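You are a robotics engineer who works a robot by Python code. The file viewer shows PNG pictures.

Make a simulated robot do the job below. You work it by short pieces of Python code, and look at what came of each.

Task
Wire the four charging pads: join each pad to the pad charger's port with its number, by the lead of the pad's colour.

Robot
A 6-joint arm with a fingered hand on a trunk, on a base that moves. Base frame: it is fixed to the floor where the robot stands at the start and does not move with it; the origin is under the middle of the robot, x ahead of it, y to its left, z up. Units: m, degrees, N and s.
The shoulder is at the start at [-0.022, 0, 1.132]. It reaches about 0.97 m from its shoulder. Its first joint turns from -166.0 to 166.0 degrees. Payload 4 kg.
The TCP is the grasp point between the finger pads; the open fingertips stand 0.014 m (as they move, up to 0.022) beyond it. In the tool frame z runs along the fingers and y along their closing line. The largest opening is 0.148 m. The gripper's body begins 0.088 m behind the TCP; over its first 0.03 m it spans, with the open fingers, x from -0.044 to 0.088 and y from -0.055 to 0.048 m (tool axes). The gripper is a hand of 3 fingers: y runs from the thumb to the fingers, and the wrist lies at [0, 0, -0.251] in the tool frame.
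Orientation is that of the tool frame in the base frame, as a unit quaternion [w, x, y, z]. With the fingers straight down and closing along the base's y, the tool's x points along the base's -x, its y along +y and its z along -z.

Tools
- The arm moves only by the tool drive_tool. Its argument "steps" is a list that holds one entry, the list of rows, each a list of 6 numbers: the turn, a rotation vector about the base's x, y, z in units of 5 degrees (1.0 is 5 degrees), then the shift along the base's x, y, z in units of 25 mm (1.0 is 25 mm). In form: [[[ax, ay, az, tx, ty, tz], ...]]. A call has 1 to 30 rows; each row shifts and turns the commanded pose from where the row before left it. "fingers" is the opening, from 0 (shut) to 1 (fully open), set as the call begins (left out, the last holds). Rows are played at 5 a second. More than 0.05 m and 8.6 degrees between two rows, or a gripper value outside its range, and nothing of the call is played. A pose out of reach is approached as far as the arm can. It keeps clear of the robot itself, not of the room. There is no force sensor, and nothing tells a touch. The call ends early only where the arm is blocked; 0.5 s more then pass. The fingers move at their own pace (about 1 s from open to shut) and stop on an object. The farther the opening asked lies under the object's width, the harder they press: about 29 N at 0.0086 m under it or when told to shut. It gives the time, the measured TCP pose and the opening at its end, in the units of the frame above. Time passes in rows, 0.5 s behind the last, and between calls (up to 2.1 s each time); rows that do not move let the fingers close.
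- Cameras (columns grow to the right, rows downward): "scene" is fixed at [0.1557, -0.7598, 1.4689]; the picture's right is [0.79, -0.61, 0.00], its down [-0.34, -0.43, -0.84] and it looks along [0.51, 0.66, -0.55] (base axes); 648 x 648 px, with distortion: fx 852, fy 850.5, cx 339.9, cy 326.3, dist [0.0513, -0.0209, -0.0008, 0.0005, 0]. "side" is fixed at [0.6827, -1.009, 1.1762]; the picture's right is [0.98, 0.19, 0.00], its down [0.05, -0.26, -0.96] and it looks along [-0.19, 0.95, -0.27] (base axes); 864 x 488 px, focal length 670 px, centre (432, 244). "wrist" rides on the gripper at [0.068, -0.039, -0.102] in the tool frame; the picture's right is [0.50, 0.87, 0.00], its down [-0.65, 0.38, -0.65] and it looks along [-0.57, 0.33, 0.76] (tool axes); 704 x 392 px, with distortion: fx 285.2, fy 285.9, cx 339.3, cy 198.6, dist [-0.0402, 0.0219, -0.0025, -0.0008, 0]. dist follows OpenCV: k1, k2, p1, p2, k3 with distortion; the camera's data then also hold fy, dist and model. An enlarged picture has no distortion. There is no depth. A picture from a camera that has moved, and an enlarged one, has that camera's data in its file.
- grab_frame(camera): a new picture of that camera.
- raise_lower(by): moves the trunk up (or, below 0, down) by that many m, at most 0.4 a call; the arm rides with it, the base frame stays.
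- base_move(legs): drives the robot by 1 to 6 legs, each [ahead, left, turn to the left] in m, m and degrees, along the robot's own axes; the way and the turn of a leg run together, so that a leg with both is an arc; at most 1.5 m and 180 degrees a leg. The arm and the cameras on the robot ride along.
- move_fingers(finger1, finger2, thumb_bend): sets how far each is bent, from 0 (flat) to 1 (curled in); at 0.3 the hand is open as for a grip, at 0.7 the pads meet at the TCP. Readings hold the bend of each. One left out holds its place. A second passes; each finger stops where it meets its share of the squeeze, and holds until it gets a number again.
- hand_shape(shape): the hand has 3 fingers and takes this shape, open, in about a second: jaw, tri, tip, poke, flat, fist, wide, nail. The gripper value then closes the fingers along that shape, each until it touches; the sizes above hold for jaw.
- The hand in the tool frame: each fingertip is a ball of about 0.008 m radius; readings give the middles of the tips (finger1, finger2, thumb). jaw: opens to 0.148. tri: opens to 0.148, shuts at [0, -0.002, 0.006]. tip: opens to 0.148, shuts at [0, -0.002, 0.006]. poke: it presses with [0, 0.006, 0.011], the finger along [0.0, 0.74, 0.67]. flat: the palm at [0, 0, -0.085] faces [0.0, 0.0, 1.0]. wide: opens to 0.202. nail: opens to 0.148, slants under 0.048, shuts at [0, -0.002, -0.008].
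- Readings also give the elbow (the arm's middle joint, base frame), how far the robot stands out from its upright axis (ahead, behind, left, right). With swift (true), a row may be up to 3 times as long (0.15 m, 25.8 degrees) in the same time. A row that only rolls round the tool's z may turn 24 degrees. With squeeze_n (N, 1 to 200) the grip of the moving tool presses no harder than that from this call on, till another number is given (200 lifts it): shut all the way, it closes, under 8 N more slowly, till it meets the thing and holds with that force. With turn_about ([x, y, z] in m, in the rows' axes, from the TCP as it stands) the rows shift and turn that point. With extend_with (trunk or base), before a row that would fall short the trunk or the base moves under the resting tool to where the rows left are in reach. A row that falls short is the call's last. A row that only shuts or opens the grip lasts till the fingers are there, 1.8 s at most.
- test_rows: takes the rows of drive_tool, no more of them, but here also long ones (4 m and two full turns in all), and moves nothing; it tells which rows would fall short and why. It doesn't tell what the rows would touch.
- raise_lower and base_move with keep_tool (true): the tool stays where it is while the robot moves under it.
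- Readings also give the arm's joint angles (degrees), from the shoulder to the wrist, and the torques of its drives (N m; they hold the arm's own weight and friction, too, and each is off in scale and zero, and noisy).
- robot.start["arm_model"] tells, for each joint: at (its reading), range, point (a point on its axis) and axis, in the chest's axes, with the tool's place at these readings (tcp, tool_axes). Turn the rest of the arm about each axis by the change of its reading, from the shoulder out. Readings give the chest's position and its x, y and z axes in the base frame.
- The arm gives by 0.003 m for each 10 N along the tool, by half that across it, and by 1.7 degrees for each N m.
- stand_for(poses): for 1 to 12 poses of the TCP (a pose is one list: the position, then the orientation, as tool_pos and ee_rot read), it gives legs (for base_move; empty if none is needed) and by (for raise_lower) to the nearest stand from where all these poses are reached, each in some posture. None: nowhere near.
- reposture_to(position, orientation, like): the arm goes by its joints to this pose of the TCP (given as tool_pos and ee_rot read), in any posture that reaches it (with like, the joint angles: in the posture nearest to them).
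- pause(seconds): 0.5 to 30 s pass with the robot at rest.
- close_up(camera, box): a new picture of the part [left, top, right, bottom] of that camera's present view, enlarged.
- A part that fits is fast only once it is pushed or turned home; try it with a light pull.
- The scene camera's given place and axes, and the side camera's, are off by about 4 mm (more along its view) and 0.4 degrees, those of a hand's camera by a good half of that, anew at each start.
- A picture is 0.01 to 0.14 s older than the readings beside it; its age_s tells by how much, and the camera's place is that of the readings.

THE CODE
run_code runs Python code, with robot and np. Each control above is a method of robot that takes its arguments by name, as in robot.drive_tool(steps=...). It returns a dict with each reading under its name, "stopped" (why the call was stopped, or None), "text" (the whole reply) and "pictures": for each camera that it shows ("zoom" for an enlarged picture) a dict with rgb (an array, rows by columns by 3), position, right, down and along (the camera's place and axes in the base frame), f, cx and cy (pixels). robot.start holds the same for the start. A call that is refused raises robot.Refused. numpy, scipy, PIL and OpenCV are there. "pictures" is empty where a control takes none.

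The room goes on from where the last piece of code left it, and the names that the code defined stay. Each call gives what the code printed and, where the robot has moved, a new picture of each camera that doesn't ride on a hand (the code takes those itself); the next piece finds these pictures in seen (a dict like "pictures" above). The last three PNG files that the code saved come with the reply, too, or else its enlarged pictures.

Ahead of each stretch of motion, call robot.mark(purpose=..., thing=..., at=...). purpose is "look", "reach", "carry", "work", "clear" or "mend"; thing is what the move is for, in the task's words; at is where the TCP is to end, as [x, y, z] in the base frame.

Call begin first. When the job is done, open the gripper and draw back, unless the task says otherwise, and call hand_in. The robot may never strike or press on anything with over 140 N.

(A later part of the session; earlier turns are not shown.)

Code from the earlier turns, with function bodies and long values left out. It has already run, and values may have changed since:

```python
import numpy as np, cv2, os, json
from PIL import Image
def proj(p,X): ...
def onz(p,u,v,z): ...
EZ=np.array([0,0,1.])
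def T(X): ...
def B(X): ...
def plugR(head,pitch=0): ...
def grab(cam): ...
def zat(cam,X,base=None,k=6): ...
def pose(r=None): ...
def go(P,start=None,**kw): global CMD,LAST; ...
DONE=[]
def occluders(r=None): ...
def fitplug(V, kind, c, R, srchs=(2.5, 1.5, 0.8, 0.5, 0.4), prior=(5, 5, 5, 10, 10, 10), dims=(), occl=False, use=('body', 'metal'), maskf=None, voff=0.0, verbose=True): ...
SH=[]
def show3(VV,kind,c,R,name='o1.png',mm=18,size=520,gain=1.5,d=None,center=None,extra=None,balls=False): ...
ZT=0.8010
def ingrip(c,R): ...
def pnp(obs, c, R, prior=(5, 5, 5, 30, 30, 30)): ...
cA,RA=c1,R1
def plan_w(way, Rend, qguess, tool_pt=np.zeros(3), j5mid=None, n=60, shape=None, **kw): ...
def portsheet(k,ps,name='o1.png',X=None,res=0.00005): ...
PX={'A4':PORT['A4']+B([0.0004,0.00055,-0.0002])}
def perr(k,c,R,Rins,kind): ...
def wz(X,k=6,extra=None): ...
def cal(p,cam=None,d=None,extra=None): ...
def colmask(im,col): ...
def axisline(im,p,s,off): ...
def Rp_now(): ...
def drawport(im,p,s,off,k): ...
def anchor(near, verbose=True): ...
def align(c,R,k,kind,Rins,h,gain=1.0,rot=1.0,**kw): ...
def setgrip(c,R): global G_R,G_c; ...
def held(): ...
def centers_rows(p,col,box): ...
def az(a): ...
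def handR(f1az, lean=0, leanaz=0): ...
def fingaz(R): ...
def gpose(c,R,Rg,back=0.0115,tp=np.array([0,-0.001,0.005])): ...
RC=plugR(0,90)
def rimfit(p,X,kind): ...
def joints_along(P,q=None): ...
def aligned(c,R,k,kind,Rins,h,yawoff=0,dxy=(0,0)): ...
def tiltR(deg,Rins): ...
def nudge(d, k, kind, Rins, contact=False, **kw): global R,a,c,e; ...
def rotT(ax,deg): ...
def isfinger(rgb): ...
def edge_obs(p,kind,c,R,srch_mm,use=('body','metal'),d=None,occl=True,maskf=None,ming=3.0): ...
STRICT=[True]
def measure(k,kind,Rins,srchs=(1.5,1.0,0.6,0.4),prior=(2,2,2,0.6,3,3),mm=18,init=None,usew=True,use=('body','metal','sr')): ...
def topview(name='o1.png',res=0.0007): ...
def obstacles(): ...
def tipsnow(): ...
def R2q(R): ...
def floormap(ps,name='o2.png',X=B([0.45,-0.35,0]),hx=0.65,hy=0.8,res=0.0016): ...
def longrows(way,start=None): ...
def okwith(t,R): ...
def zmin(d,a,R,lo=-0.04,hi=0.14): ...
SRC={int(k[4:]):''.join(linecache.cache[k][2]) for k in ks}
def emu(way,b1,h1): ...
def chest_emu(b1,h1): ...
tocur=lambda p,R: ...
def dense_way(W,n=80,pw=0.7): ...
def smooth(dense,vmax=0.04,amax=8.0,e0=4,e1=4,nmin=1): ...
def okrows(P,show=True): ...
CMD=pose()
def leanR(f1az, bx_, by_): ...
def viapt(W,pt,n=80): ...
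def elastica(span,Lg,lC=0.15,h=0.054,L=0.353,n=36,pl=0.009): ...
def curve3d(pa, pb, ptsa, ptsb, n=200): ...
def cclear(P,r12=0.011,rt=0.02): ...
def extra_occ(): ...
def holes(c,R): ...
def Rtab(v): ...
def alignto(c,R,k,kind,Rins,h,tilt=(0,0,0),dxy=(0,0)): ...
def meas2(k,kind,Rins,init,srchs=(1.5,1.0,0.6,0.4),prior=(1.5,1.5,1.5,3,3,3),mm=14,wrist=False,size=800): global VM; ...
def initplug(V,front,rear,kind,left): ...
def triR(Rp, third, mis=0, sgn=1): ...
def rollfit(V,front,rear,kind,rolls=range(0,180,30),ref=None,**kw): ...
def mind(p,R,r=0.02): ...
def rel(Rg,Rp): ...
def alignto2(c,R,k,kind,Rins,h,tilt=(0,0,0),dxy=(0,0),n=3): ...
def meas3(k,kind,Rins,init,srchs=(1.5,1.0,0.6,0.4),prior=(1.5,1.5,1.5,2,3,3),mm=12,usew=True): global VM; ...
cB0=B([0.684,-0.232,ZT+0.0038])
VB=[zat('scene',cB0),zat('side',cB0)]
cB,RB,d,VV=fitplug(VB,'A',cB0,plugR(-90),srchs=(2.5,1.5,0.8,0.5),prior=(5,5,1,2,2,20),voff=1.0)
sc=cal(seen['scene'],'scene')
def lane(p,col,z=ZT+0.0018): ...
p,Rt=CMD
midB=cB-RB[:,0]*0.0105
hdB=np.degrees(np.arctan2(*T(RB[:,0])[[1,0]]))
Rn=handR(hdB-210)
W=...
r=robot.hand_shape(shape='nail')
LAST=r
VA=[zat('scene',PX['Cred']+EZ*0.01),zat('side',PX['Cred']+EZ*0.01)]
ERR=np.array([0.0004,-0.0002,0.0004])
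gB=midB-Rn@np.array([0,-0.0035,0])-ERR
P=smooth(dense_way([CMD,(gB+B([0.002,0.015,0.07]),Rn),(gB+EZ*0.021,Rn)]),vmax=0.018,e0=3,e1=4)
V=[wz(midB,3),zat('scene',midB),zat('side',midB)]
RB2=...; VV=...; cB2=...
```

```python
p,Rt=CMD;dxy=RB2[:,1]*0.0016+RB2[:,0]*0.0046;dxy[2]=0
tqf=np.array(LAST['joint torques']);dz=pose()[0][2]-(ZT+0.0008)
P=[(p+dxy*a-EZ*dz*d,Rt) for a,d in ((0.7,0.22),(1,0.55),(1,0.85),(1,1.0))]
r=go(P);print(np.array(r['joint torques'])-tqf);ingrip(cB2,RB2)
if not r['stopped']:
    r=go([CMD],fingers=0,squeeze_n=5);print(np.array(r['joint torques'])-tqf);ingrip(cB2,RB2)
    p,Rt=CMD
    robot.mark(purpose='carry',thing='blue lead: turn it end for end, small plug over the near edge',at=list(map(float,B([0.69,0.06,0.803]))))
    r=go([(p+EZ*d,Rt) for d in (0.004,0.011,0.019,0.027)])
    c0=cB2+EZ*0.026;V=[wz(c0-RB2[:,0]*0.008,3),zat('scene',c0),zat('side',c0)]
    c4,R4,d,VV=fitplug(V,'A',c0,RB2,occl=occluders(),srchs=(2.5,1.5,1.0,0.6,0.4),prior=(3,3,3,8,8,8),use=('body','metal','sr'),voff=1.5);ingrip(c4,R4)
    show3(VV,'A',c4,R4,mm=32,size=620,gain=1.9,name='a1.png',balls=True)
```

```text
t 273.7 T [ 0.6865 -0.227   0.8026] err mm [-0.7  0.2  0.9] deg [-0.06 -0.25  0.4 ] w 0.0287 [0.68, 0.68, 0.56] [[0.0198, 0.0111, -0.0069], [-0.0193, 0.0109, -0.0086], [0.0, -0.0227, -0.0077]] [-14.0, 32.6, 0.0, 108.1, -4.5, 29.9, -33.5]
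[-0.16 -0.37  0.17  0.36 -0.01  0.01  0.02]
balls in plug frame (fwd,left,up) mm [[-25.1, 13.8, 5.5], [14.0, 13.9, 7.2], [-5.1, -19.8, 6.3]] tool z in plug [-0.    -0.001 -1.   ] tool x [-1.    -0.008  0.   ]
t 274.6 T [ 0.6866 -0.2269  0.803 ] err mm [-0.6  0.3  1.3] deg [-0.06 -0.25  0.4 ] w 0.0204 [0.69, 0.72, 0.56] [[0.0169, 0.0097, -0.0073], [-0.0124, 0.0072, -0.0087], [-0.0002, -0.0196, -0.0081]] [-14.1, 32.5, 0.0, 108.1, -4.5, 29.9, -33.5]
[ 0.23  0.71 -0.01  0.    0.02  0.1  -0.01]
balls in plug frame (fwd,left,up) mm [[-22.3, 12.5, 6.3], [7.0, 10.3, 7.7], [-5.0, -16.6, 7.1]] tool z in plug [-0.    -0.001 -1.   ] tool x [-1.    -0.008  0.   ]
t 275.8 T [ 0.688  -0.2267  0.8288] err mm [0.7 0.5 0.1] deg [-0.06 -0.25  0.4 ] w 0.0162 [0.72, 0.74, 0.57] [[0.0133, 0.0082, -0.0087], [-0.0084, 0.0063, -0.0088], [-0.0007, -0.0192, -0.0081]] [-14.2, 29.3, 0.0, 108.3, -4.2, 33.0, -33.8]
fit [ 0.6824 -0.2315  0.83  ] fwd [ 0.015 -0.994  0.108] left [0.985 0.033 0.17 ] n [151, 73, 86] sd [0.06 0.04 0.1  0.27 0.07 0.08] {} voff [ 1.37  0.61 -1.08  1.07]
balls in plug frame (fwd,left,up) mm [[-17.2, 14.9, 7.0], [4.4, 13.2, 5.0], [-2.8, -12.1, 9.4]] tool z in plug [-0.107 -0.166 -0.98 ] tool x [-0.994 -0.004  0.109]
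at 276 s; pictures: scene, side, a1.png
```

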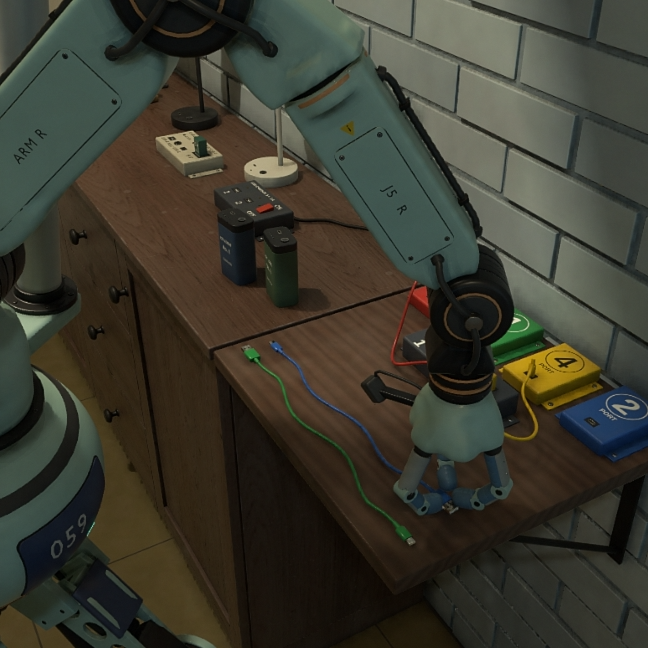

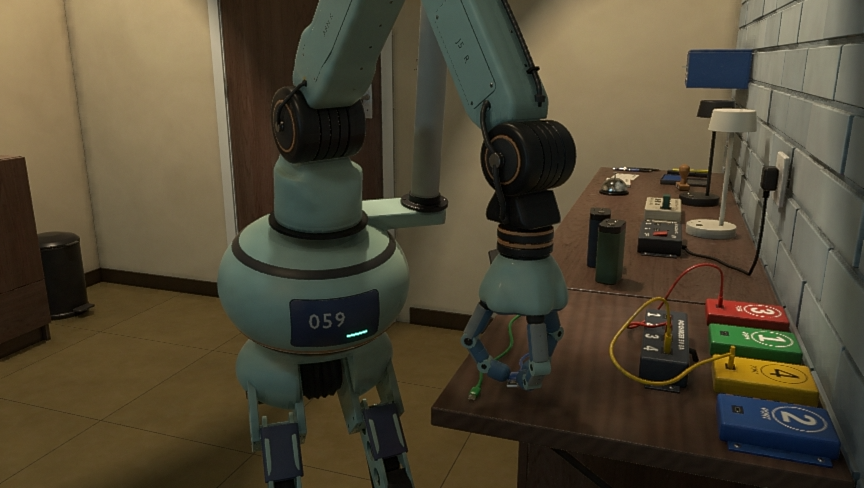

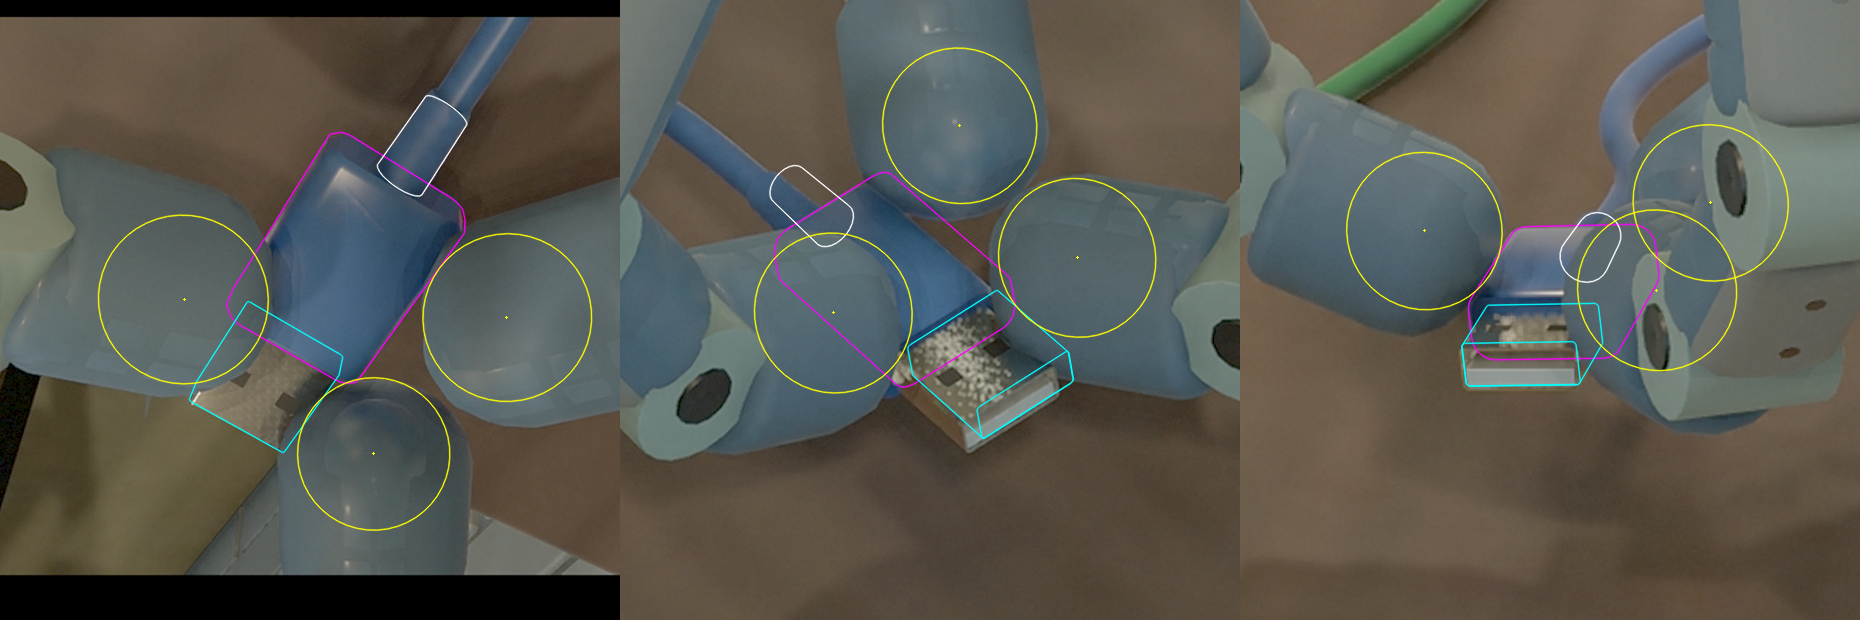

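```python
g0=((c4-pose()[0])@pose()[1],pose()[1].T@R4)
W=[CMD,(B([0.685,-0.215,0.95]),handR(57)),(B([0.675,-0.195,1.08]),handR(35,3,150)),(B([0.662,-0.185,1.175]),handR(-8,6,150))]
P=smooth(dense_way(W),vmax=0.036,amax=8.4,e0=2,e1=3);okrows(P)
go(P)
p,Rt=pose();c,R=p+Rt@g0[0],Rt@g0[1];V=[wz(c-R[:,0]*0.008,3),zat('scene',c),zat('side',c)]
show3(V,'A',c,R,mm=32,size=620,gain=1.9,name='a1.png',balls=True)
```

```text
15 joints min [-19.  -5.  96.  -4.  34. -33.   0.] max [-14.  28. 108.  -3.  74.  39.   0.] step 8.0 every row is in reach
t 279.3 T [ 0.6628 -0.185   1.1754] err mm [ 0.8 -0.   0.4] deg [-0.13  0.07 -0.06] w 0.0001 [0.74, 0.74, 0.64] [[0.0068, 0.0041, -0.0067], [-0.0059, 0.0044, -0.0076], [0.0, -0.0084, -0.0067]] [-19.5, -4.6, 0.0, 95.9, -3.5, 73.6, 38.8]
at 280 s; pictures: scene, side, a1.png
```

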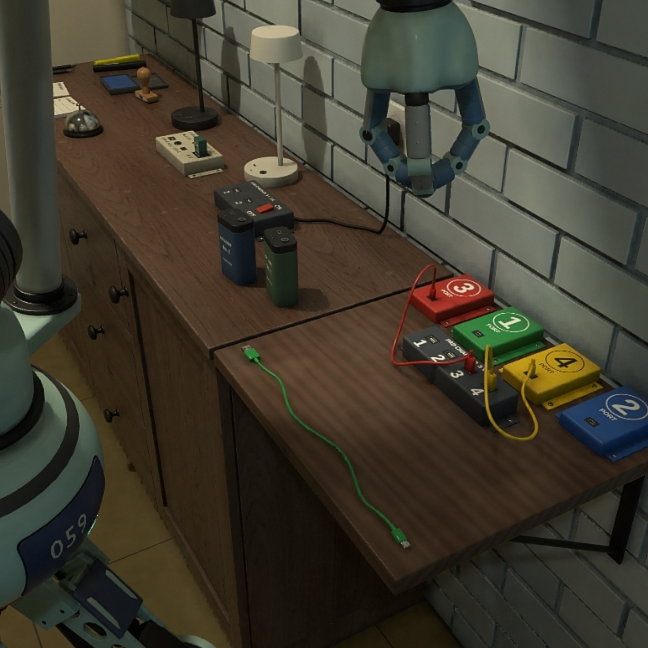

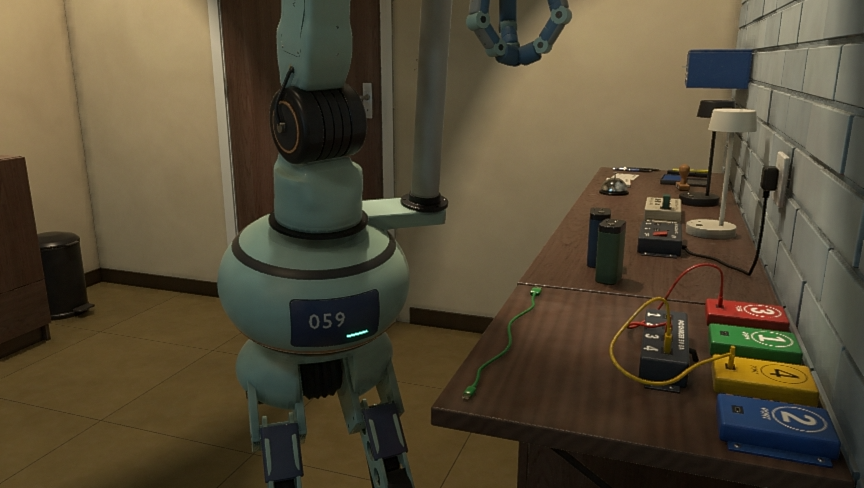

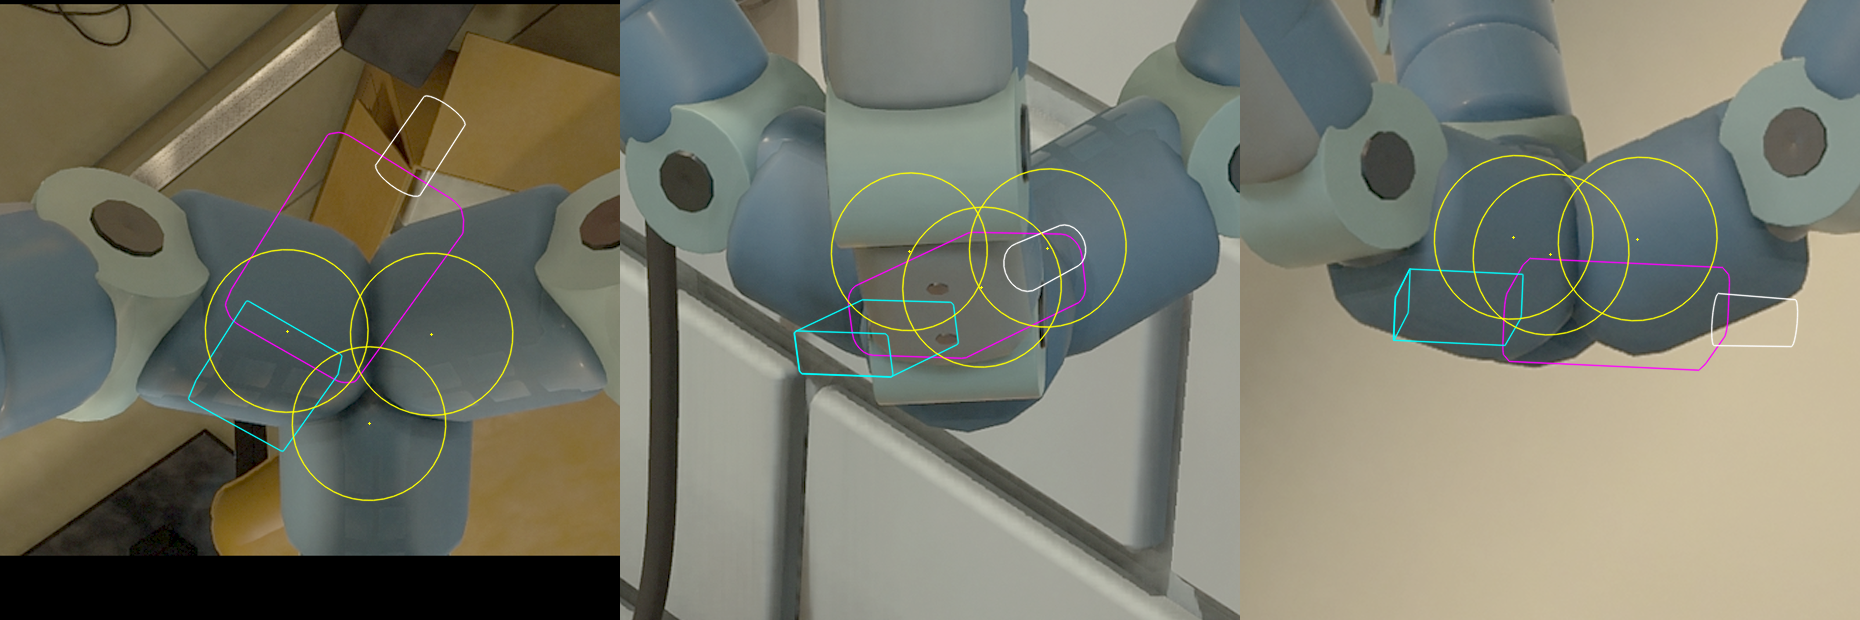

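```python
wr=grab('wrist');Image.fromarray((255*(wr['rgb']/255.)**0.7).astype(np.uint8)).resize((1408,784)).save('a1.png')
floormap([wr],'a2.png',X=B([0.5,-0.3,0]),hx=0.6,hy=0.7,res=0.0015)
```

```text
at 281 s; pictures: a1.png, a2.png
```

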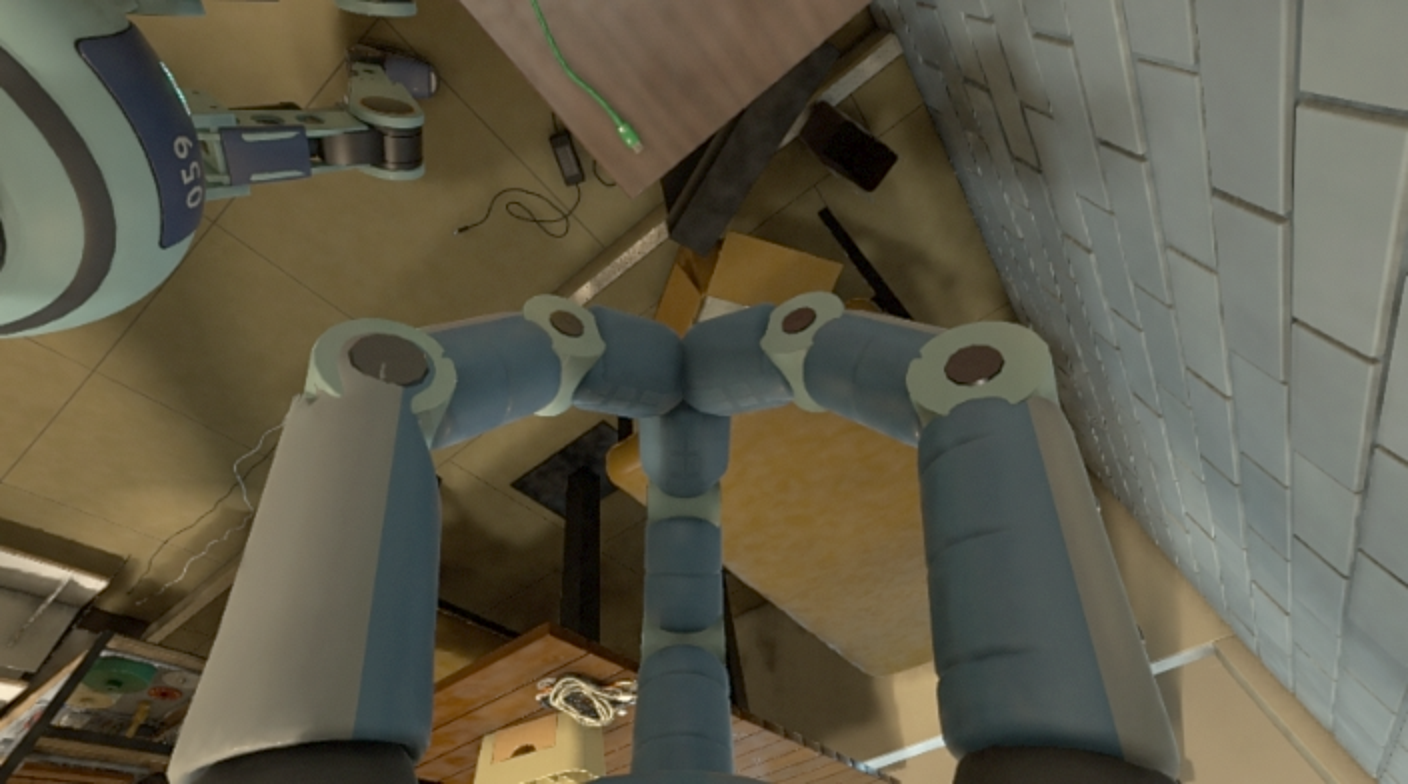

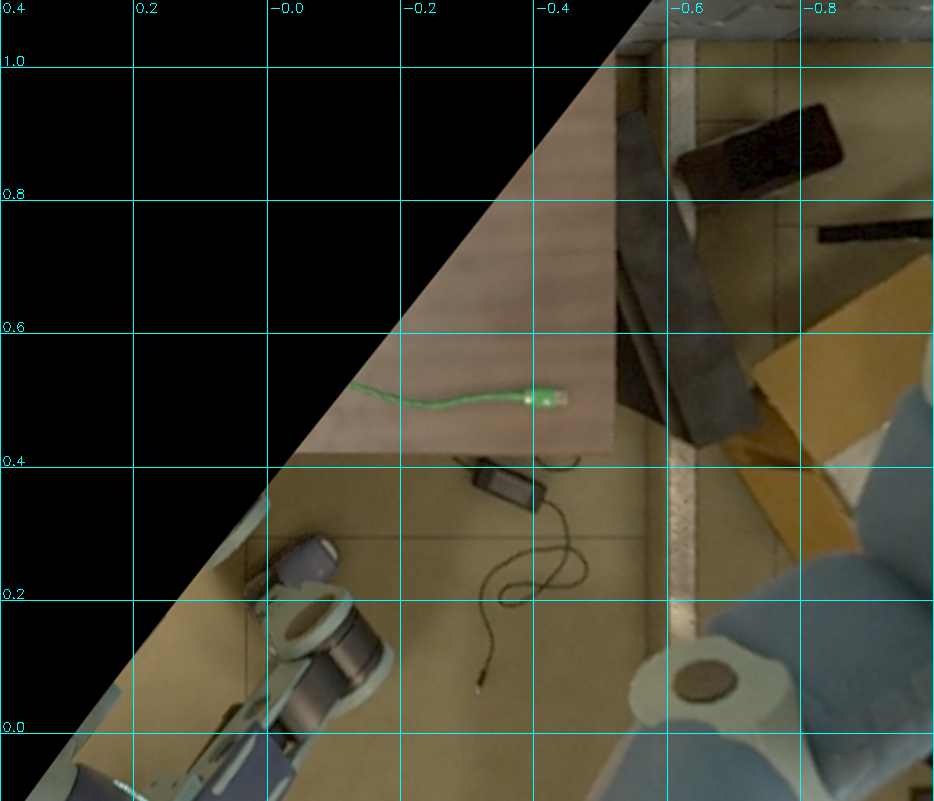

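```python
tgt=B([0.43,-0.35,0.86])
P=smooth(dense_way([CMD,(B([0.53,-0.30,1.04]),handR(48,6,90)),(tgt,handR(105,10,-20))]),vmax=0.045,amax=8.5,e0=1,e1=2);okrows(P)
robot.mark(purpose='mend',thing='blue lead: find it on the floor',at=list(map(float,tgt-EZ*0.23)))
go(P,fingers=0.6)
r=robot.raise_lower(by=-0.231);LAST=r;print(r['text']);CMD=pose()
wr=grab('wrist');F1=wr;Image.fromarray((255*(wr['rgb']/255.)**0.6).astype(np.uint8)).resize((1408,784)).save('a1.png')
floormap([wr],'a2.png',X=B([0.65,-0.25,0]),hx=0.45,hy=0.55,res=0.0012)
```

```text
16 joints min [ -17.   -5.   98.   -7.   40. -107.    0.] max [ 18.  23. 117.  -2.  72.  33.   0.] step 11.0 every row is in reach
t 284.6 T [ 0.4306 -0.3509  0.8597] err mm [ 0.6 -0.9 -0.3] deg [ 0.06 -0.4   0.05] w 0.0886 [0.46, 0.46, 0.46] [[0.045, 0.0261, 0.0058], [-0.0452, 0.0256, 0.0063], [0.0001, -0.0531, 0.0061]] [18.2, 23.3, 0.0, 114.2, -6.2, 40.4, -107.4]
t: 287.9
tool_pos: [0.3756, -0.4084, 0.6295]
ee_rot: [-0.085, 0.446, 0.891, 0.004]
width: 0.0886
shape: nail
bend: [0.46, 0.46, 0.46]
fingertips: [[0.045, 0.0261, 0.0058], [-0.0452, 0.0256, 0.0063], [0.0001, -0.0531, 0.0061]]
joint angles: [19.3, 17.5, 0.0, 118.6, -4.1, 37.3, -109.9]
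joint torques: [1.46, -15.0, -0.76, -4.21, 0.19, 0.13, -0.15]
elbow: [0.384, -0.2232, 1.1534]
trunk travel left (down, up): [-0.001, 0.316]
robot x, y, heading: [0.3141, -0.0198, -57.5]
stands out: [0.453, 0.307, 0.363, 0.26]
chest position: [0.2914, 0.0158, 0.8603]
chest axes: [[0.5228, -0.8172, -0.2427], [0.8424, 0.5389, 0.0], [0.1308, -0.2044, 0.9701]]
at 288 s; pictures: scene, side, a1.png, a2.png
```

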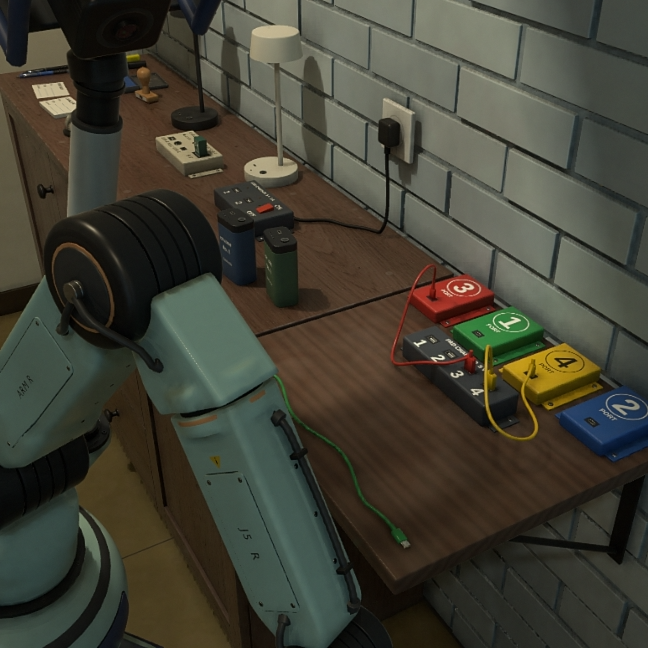

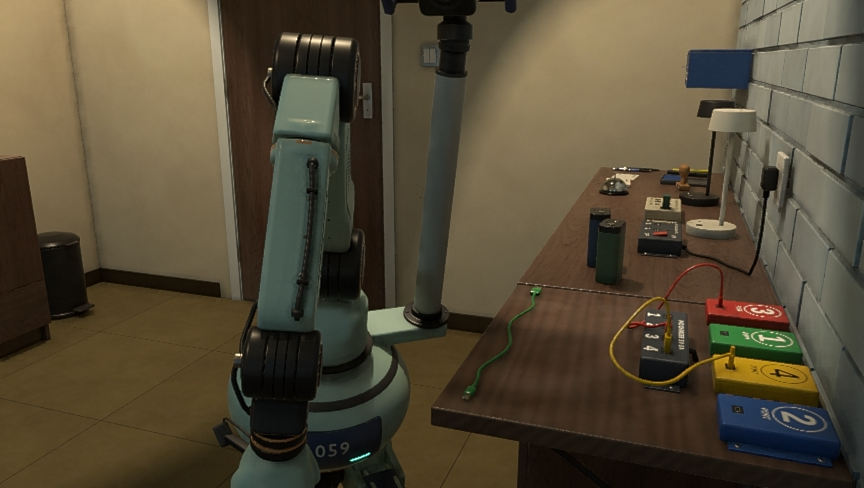

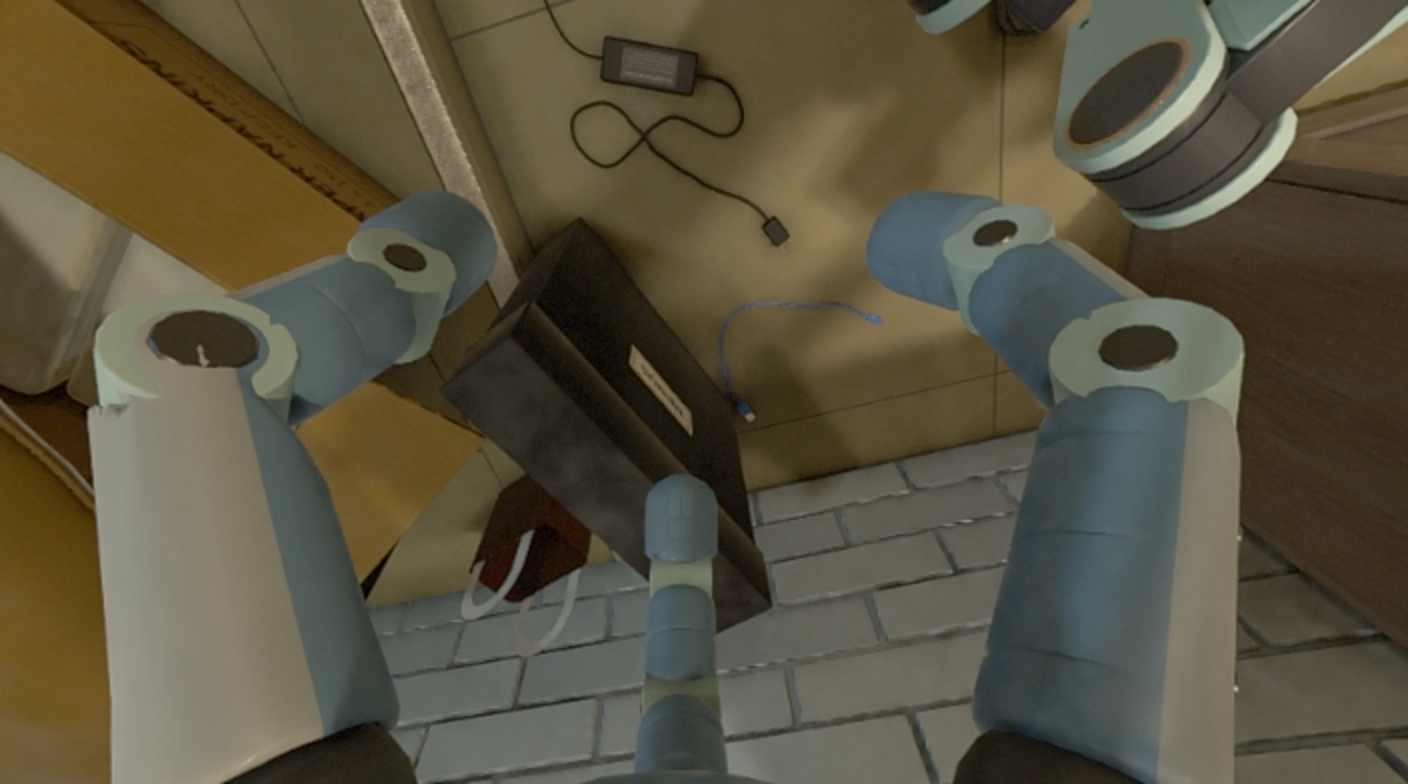

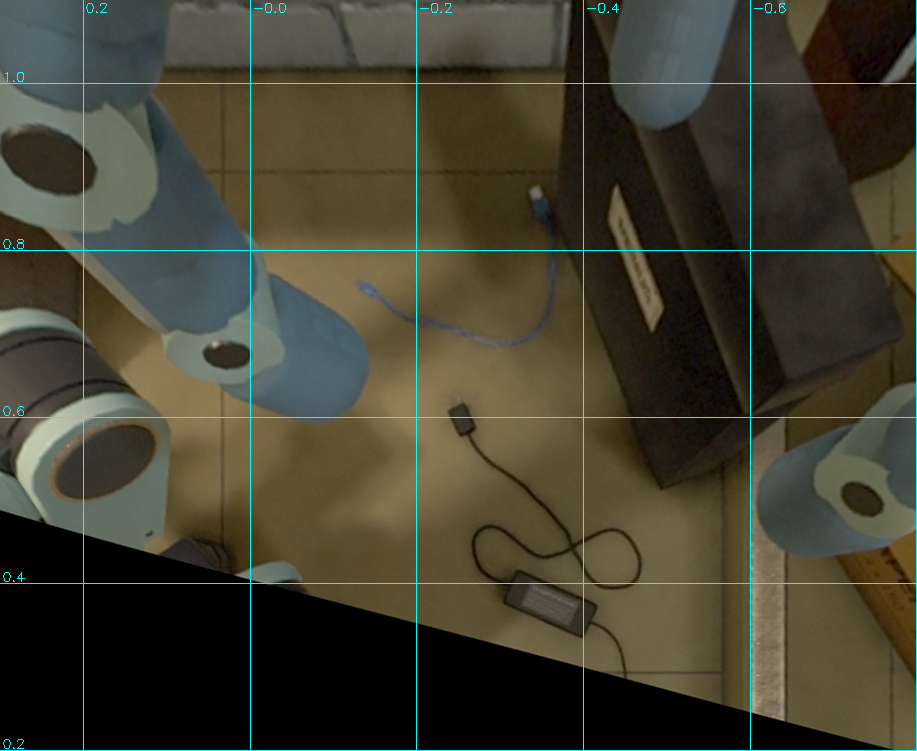

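```python
Xc=onz(wr,872/2,318/2,0.003);print(T(Xc))
zC=zat('wrist',Xc,wr,k=6);zD=zat('wrist',B([0.375,-0.36,0.02]),wr,k=6)
show3([zC],None,Xc,np.eye(3),mm=40,size=700,gain=2.2,center=Xc,name='a1.png');SHc=list(SH)
zE=Vold=None
def big(p,name,g=0.6): Image.fromarray((255*(p['rgb']/255.)**g).astype(np.uint8)).resize((1408,784)).save(name)
big(zD,'a2.png')
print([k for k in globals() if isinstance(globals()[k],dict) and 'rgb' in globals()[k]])
for nm in ('z1','z2','z3','F1','wb','Z2'):
    p_=globals().get(nm)
    if isinstance(p_,dict) and 'rgb' in p_: print(nm,T(np.array(p_['position'])).round(3),p_['rgb'].shape,proj(p_,B([0.375,-0.36,0.02])).round())
```

```text
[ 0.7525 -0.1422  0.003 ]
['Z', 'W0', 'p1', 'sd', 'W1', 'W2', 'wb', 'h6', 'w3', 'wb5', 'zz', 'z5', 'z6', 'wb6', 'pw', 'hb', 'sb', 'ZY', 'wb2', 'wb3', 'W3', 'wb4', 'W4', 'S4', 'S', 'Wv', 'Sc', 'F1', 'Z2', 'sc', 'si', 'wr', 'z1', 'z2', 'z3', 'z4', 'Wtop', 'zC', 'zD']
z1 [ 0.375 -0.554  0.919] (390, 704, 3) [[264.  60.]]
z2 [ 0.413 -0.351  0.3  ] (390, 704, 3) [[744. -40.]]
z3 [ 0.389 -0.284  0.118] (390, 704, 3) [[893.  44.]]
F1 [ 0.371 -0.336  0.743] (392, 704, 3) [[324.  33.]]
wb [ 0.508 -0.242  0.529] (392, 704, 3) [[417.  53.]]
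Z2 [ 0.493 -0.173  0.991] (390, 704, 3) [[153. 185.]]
at 288 s; pictures: a1.png, a2.png
```

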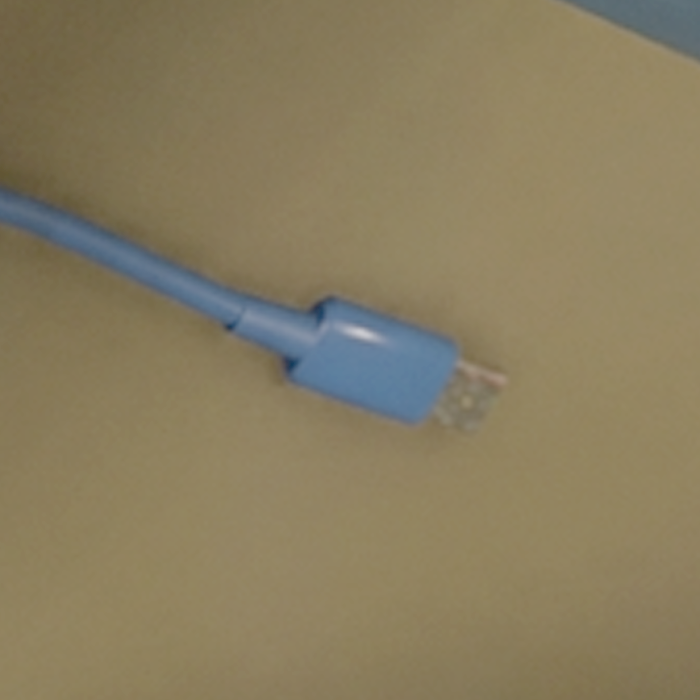

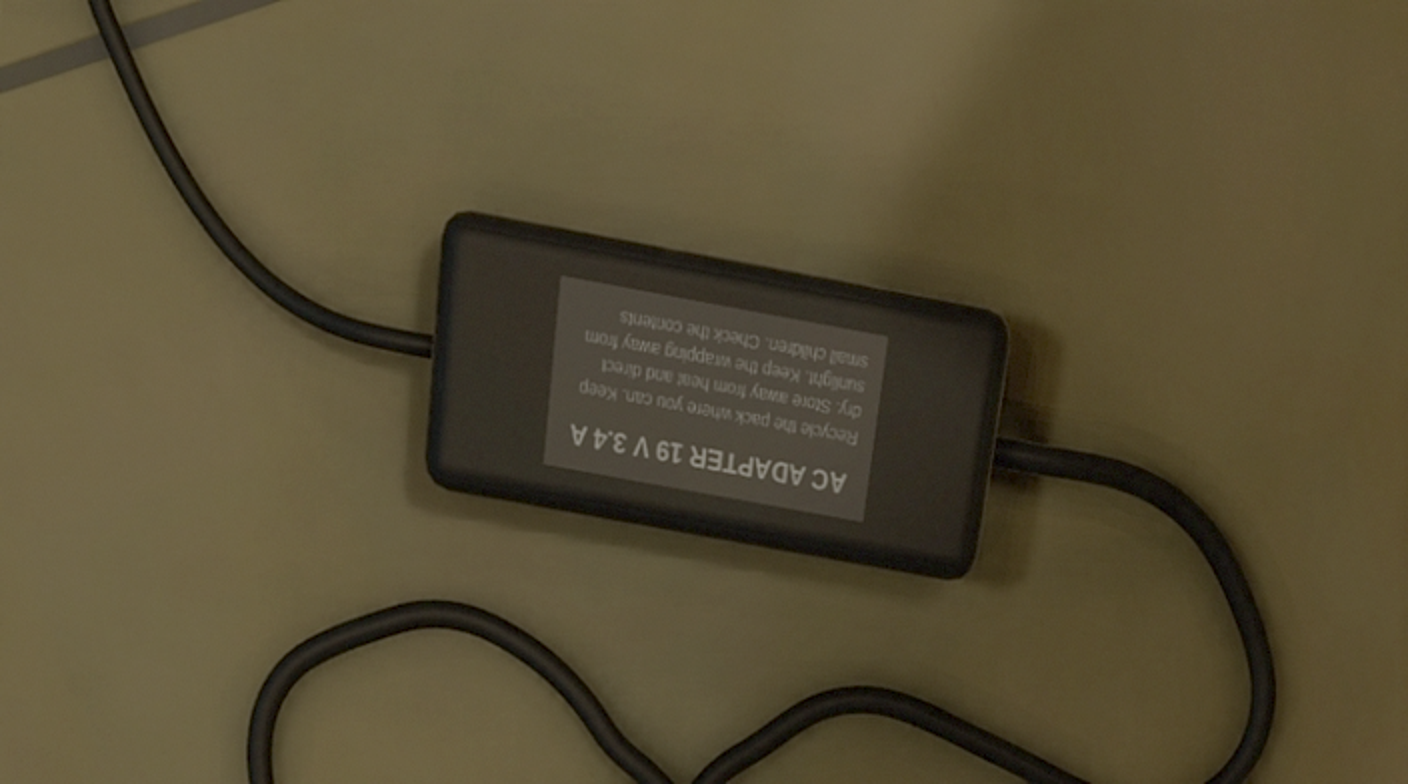

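```python
ks=list(SRC.keys())
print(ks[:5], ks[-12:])
import re
def src(name):
    out=None
    for k in ks:
        s=SRC[k] if isinstance(SRC[k],str) else ''.join(SRC[k])
        m=list(re.finditer(r'^def '+name+r'\(.*?(?=^\S)',s+'\nX',re.S|re.M))
        if m: out=m[-1].group(0)
    return out
for n in ['pose','tips','tipsnow','go','dense_way','viapt','smooth','line','about','okrows','joints_along','ikb','longrows','emu','chest_emu','az','handR','leanR','triR','rel','fingaz','plugR','Rtab','setgrip','held','tool_for','grab','zat','wz','look','proj','tri','onz','floormap','big']:
    print(src(n))
```

```text
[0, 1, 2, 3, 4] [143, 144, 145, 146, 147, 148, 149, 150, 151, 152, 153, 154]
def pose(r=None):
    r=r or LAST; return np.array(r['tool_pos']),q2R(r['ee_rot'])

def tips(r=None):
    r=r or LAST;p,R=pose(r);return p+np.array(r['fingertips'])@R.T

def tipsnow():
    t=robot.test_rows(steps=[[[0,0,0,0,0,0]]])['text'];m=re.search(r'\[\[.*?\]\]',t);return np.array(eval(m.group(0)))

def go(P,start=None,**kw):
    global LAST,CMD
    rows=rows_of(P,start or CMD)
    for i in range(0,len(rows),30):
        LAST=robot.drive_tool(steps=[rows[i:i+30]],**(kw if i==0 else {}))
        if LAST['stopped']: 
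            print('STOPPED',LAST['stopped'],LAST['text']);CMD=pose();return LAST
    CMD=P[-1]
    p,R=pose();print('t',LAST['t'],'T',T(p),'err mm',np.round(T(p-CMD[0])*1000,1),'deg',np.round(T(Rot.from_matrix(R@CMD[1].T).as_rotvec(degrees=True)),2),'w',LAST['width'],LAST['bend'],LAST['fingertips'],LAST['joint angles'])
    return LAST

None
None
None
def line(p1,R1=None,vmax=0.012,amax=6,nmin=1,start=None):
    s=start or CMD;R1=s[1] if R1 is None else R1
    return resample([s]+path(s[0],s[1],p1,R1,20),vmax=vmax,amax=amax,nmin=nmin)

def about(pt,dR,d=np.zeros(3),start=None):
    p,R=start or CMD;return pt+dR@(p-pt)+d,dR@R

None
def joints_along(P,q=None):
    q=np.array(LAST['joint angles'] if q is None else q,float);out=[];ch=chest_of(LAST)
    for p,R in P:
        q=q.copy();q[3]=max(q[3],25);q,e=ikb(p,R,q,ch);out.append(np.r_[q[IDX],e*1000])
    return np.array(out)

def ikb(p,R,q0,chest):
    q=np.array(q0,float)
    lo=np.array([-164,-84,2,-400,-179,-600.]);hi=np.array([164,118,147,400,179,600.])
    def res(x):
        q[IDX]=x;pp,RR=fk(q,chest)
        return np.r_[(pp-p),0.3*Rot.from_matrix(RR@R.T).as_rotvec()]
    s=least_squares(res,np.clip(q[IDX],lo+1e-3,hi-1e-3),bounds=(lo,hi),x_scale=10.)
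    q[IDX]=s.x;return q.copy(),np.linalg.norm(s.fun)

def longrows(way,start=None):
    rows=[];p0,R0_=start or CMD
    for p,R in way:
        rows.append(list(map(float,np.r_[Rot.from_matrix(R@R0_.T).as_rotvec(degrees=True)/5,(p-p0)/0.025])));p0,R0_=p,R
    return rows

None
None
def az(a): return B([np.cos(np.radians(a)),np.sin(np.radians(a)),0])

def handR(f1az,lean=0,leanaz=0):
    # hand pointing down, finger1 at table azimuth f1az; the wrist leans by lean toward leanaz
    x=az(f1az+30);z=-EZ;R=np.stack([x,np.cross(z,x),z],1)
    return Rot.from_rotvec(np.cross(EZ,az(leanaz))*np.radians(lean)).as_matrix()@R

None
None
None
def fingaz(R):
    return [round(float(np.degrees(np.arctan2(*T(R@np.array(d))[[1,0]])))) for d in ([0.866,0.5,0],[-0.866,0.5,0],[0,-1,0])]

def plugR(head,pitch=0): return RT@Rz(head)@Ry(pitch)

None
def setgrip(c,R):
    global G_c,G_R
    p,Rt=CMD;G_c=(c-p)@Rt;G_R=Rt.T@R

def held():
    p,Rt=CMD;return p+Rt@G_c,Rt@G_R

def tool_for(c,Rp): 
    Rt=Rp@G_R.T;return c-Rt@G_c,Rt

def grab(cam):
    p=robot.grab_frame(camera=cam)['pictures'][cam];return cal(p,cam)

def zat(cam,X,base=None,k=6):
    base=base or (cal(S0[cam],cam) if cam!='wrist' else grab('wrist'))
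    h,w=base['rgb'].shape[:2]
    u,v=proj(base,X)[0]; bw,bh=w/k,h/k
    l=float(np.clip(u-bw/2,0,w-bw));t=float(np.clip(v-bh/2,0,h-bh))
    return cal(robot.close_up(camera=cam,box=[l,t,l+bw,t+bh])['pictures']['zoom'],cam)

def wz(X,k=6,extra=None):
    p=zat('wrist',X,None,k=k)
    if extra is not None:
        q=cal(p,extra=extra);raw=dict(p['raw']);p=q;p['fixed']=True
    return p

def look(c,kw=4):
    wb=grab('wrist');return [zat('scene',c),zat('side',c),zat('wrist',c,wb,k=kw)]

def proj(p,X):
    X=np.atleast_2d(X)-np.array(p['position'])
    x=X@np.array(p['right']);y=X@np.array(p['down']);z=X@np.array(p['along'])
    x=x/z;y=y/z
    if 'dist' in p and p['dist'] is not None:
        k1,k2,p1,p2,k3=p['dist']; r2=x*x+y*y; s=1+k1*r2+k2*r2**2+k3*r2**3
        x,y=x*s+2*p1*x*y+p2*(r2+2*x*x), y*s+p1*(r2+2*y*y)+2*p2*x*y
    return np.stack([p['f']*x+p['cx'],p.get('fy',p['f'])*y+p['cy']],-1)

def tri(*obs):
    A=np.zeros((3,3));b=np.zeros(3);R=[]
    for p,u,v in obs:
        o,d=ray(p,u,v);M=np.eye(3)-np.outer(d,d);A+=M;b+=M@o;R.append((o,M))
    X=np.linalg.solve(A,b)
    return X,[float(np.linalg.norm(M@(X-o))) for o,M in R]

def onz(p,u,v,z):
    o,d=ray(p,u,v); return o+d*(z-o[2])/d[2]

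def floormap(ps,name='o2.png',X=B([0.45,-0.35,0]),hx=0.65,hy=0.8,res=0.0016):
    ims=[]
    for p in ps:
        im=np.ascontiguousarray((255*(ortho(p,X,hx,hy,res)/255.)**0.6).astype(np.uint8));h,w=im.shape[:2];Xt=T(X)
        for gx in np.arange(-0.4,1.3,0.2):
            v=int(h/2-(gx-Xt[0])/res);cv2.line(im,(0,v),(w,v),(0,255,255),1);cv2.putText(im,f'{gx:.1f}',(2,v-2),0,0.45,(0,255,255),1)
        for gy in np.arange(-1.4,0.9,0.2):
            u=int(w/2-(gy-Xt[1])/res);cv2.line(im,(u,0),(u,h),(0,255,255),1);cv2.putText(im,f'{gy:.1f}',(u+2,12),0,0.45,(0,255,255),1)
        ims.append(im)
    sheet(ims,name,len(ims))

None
at 288 s; pictures: none, as the robot has not moved
```

```python
import linecache
from PIL import Image
ps={c:grab(c) for c in ['scene','side','wrist']}
for c in ps: big(ps[c],f'{c}.png')
```

```text
at 288 s; pictures: scene.png, side.png, wrist.png
```

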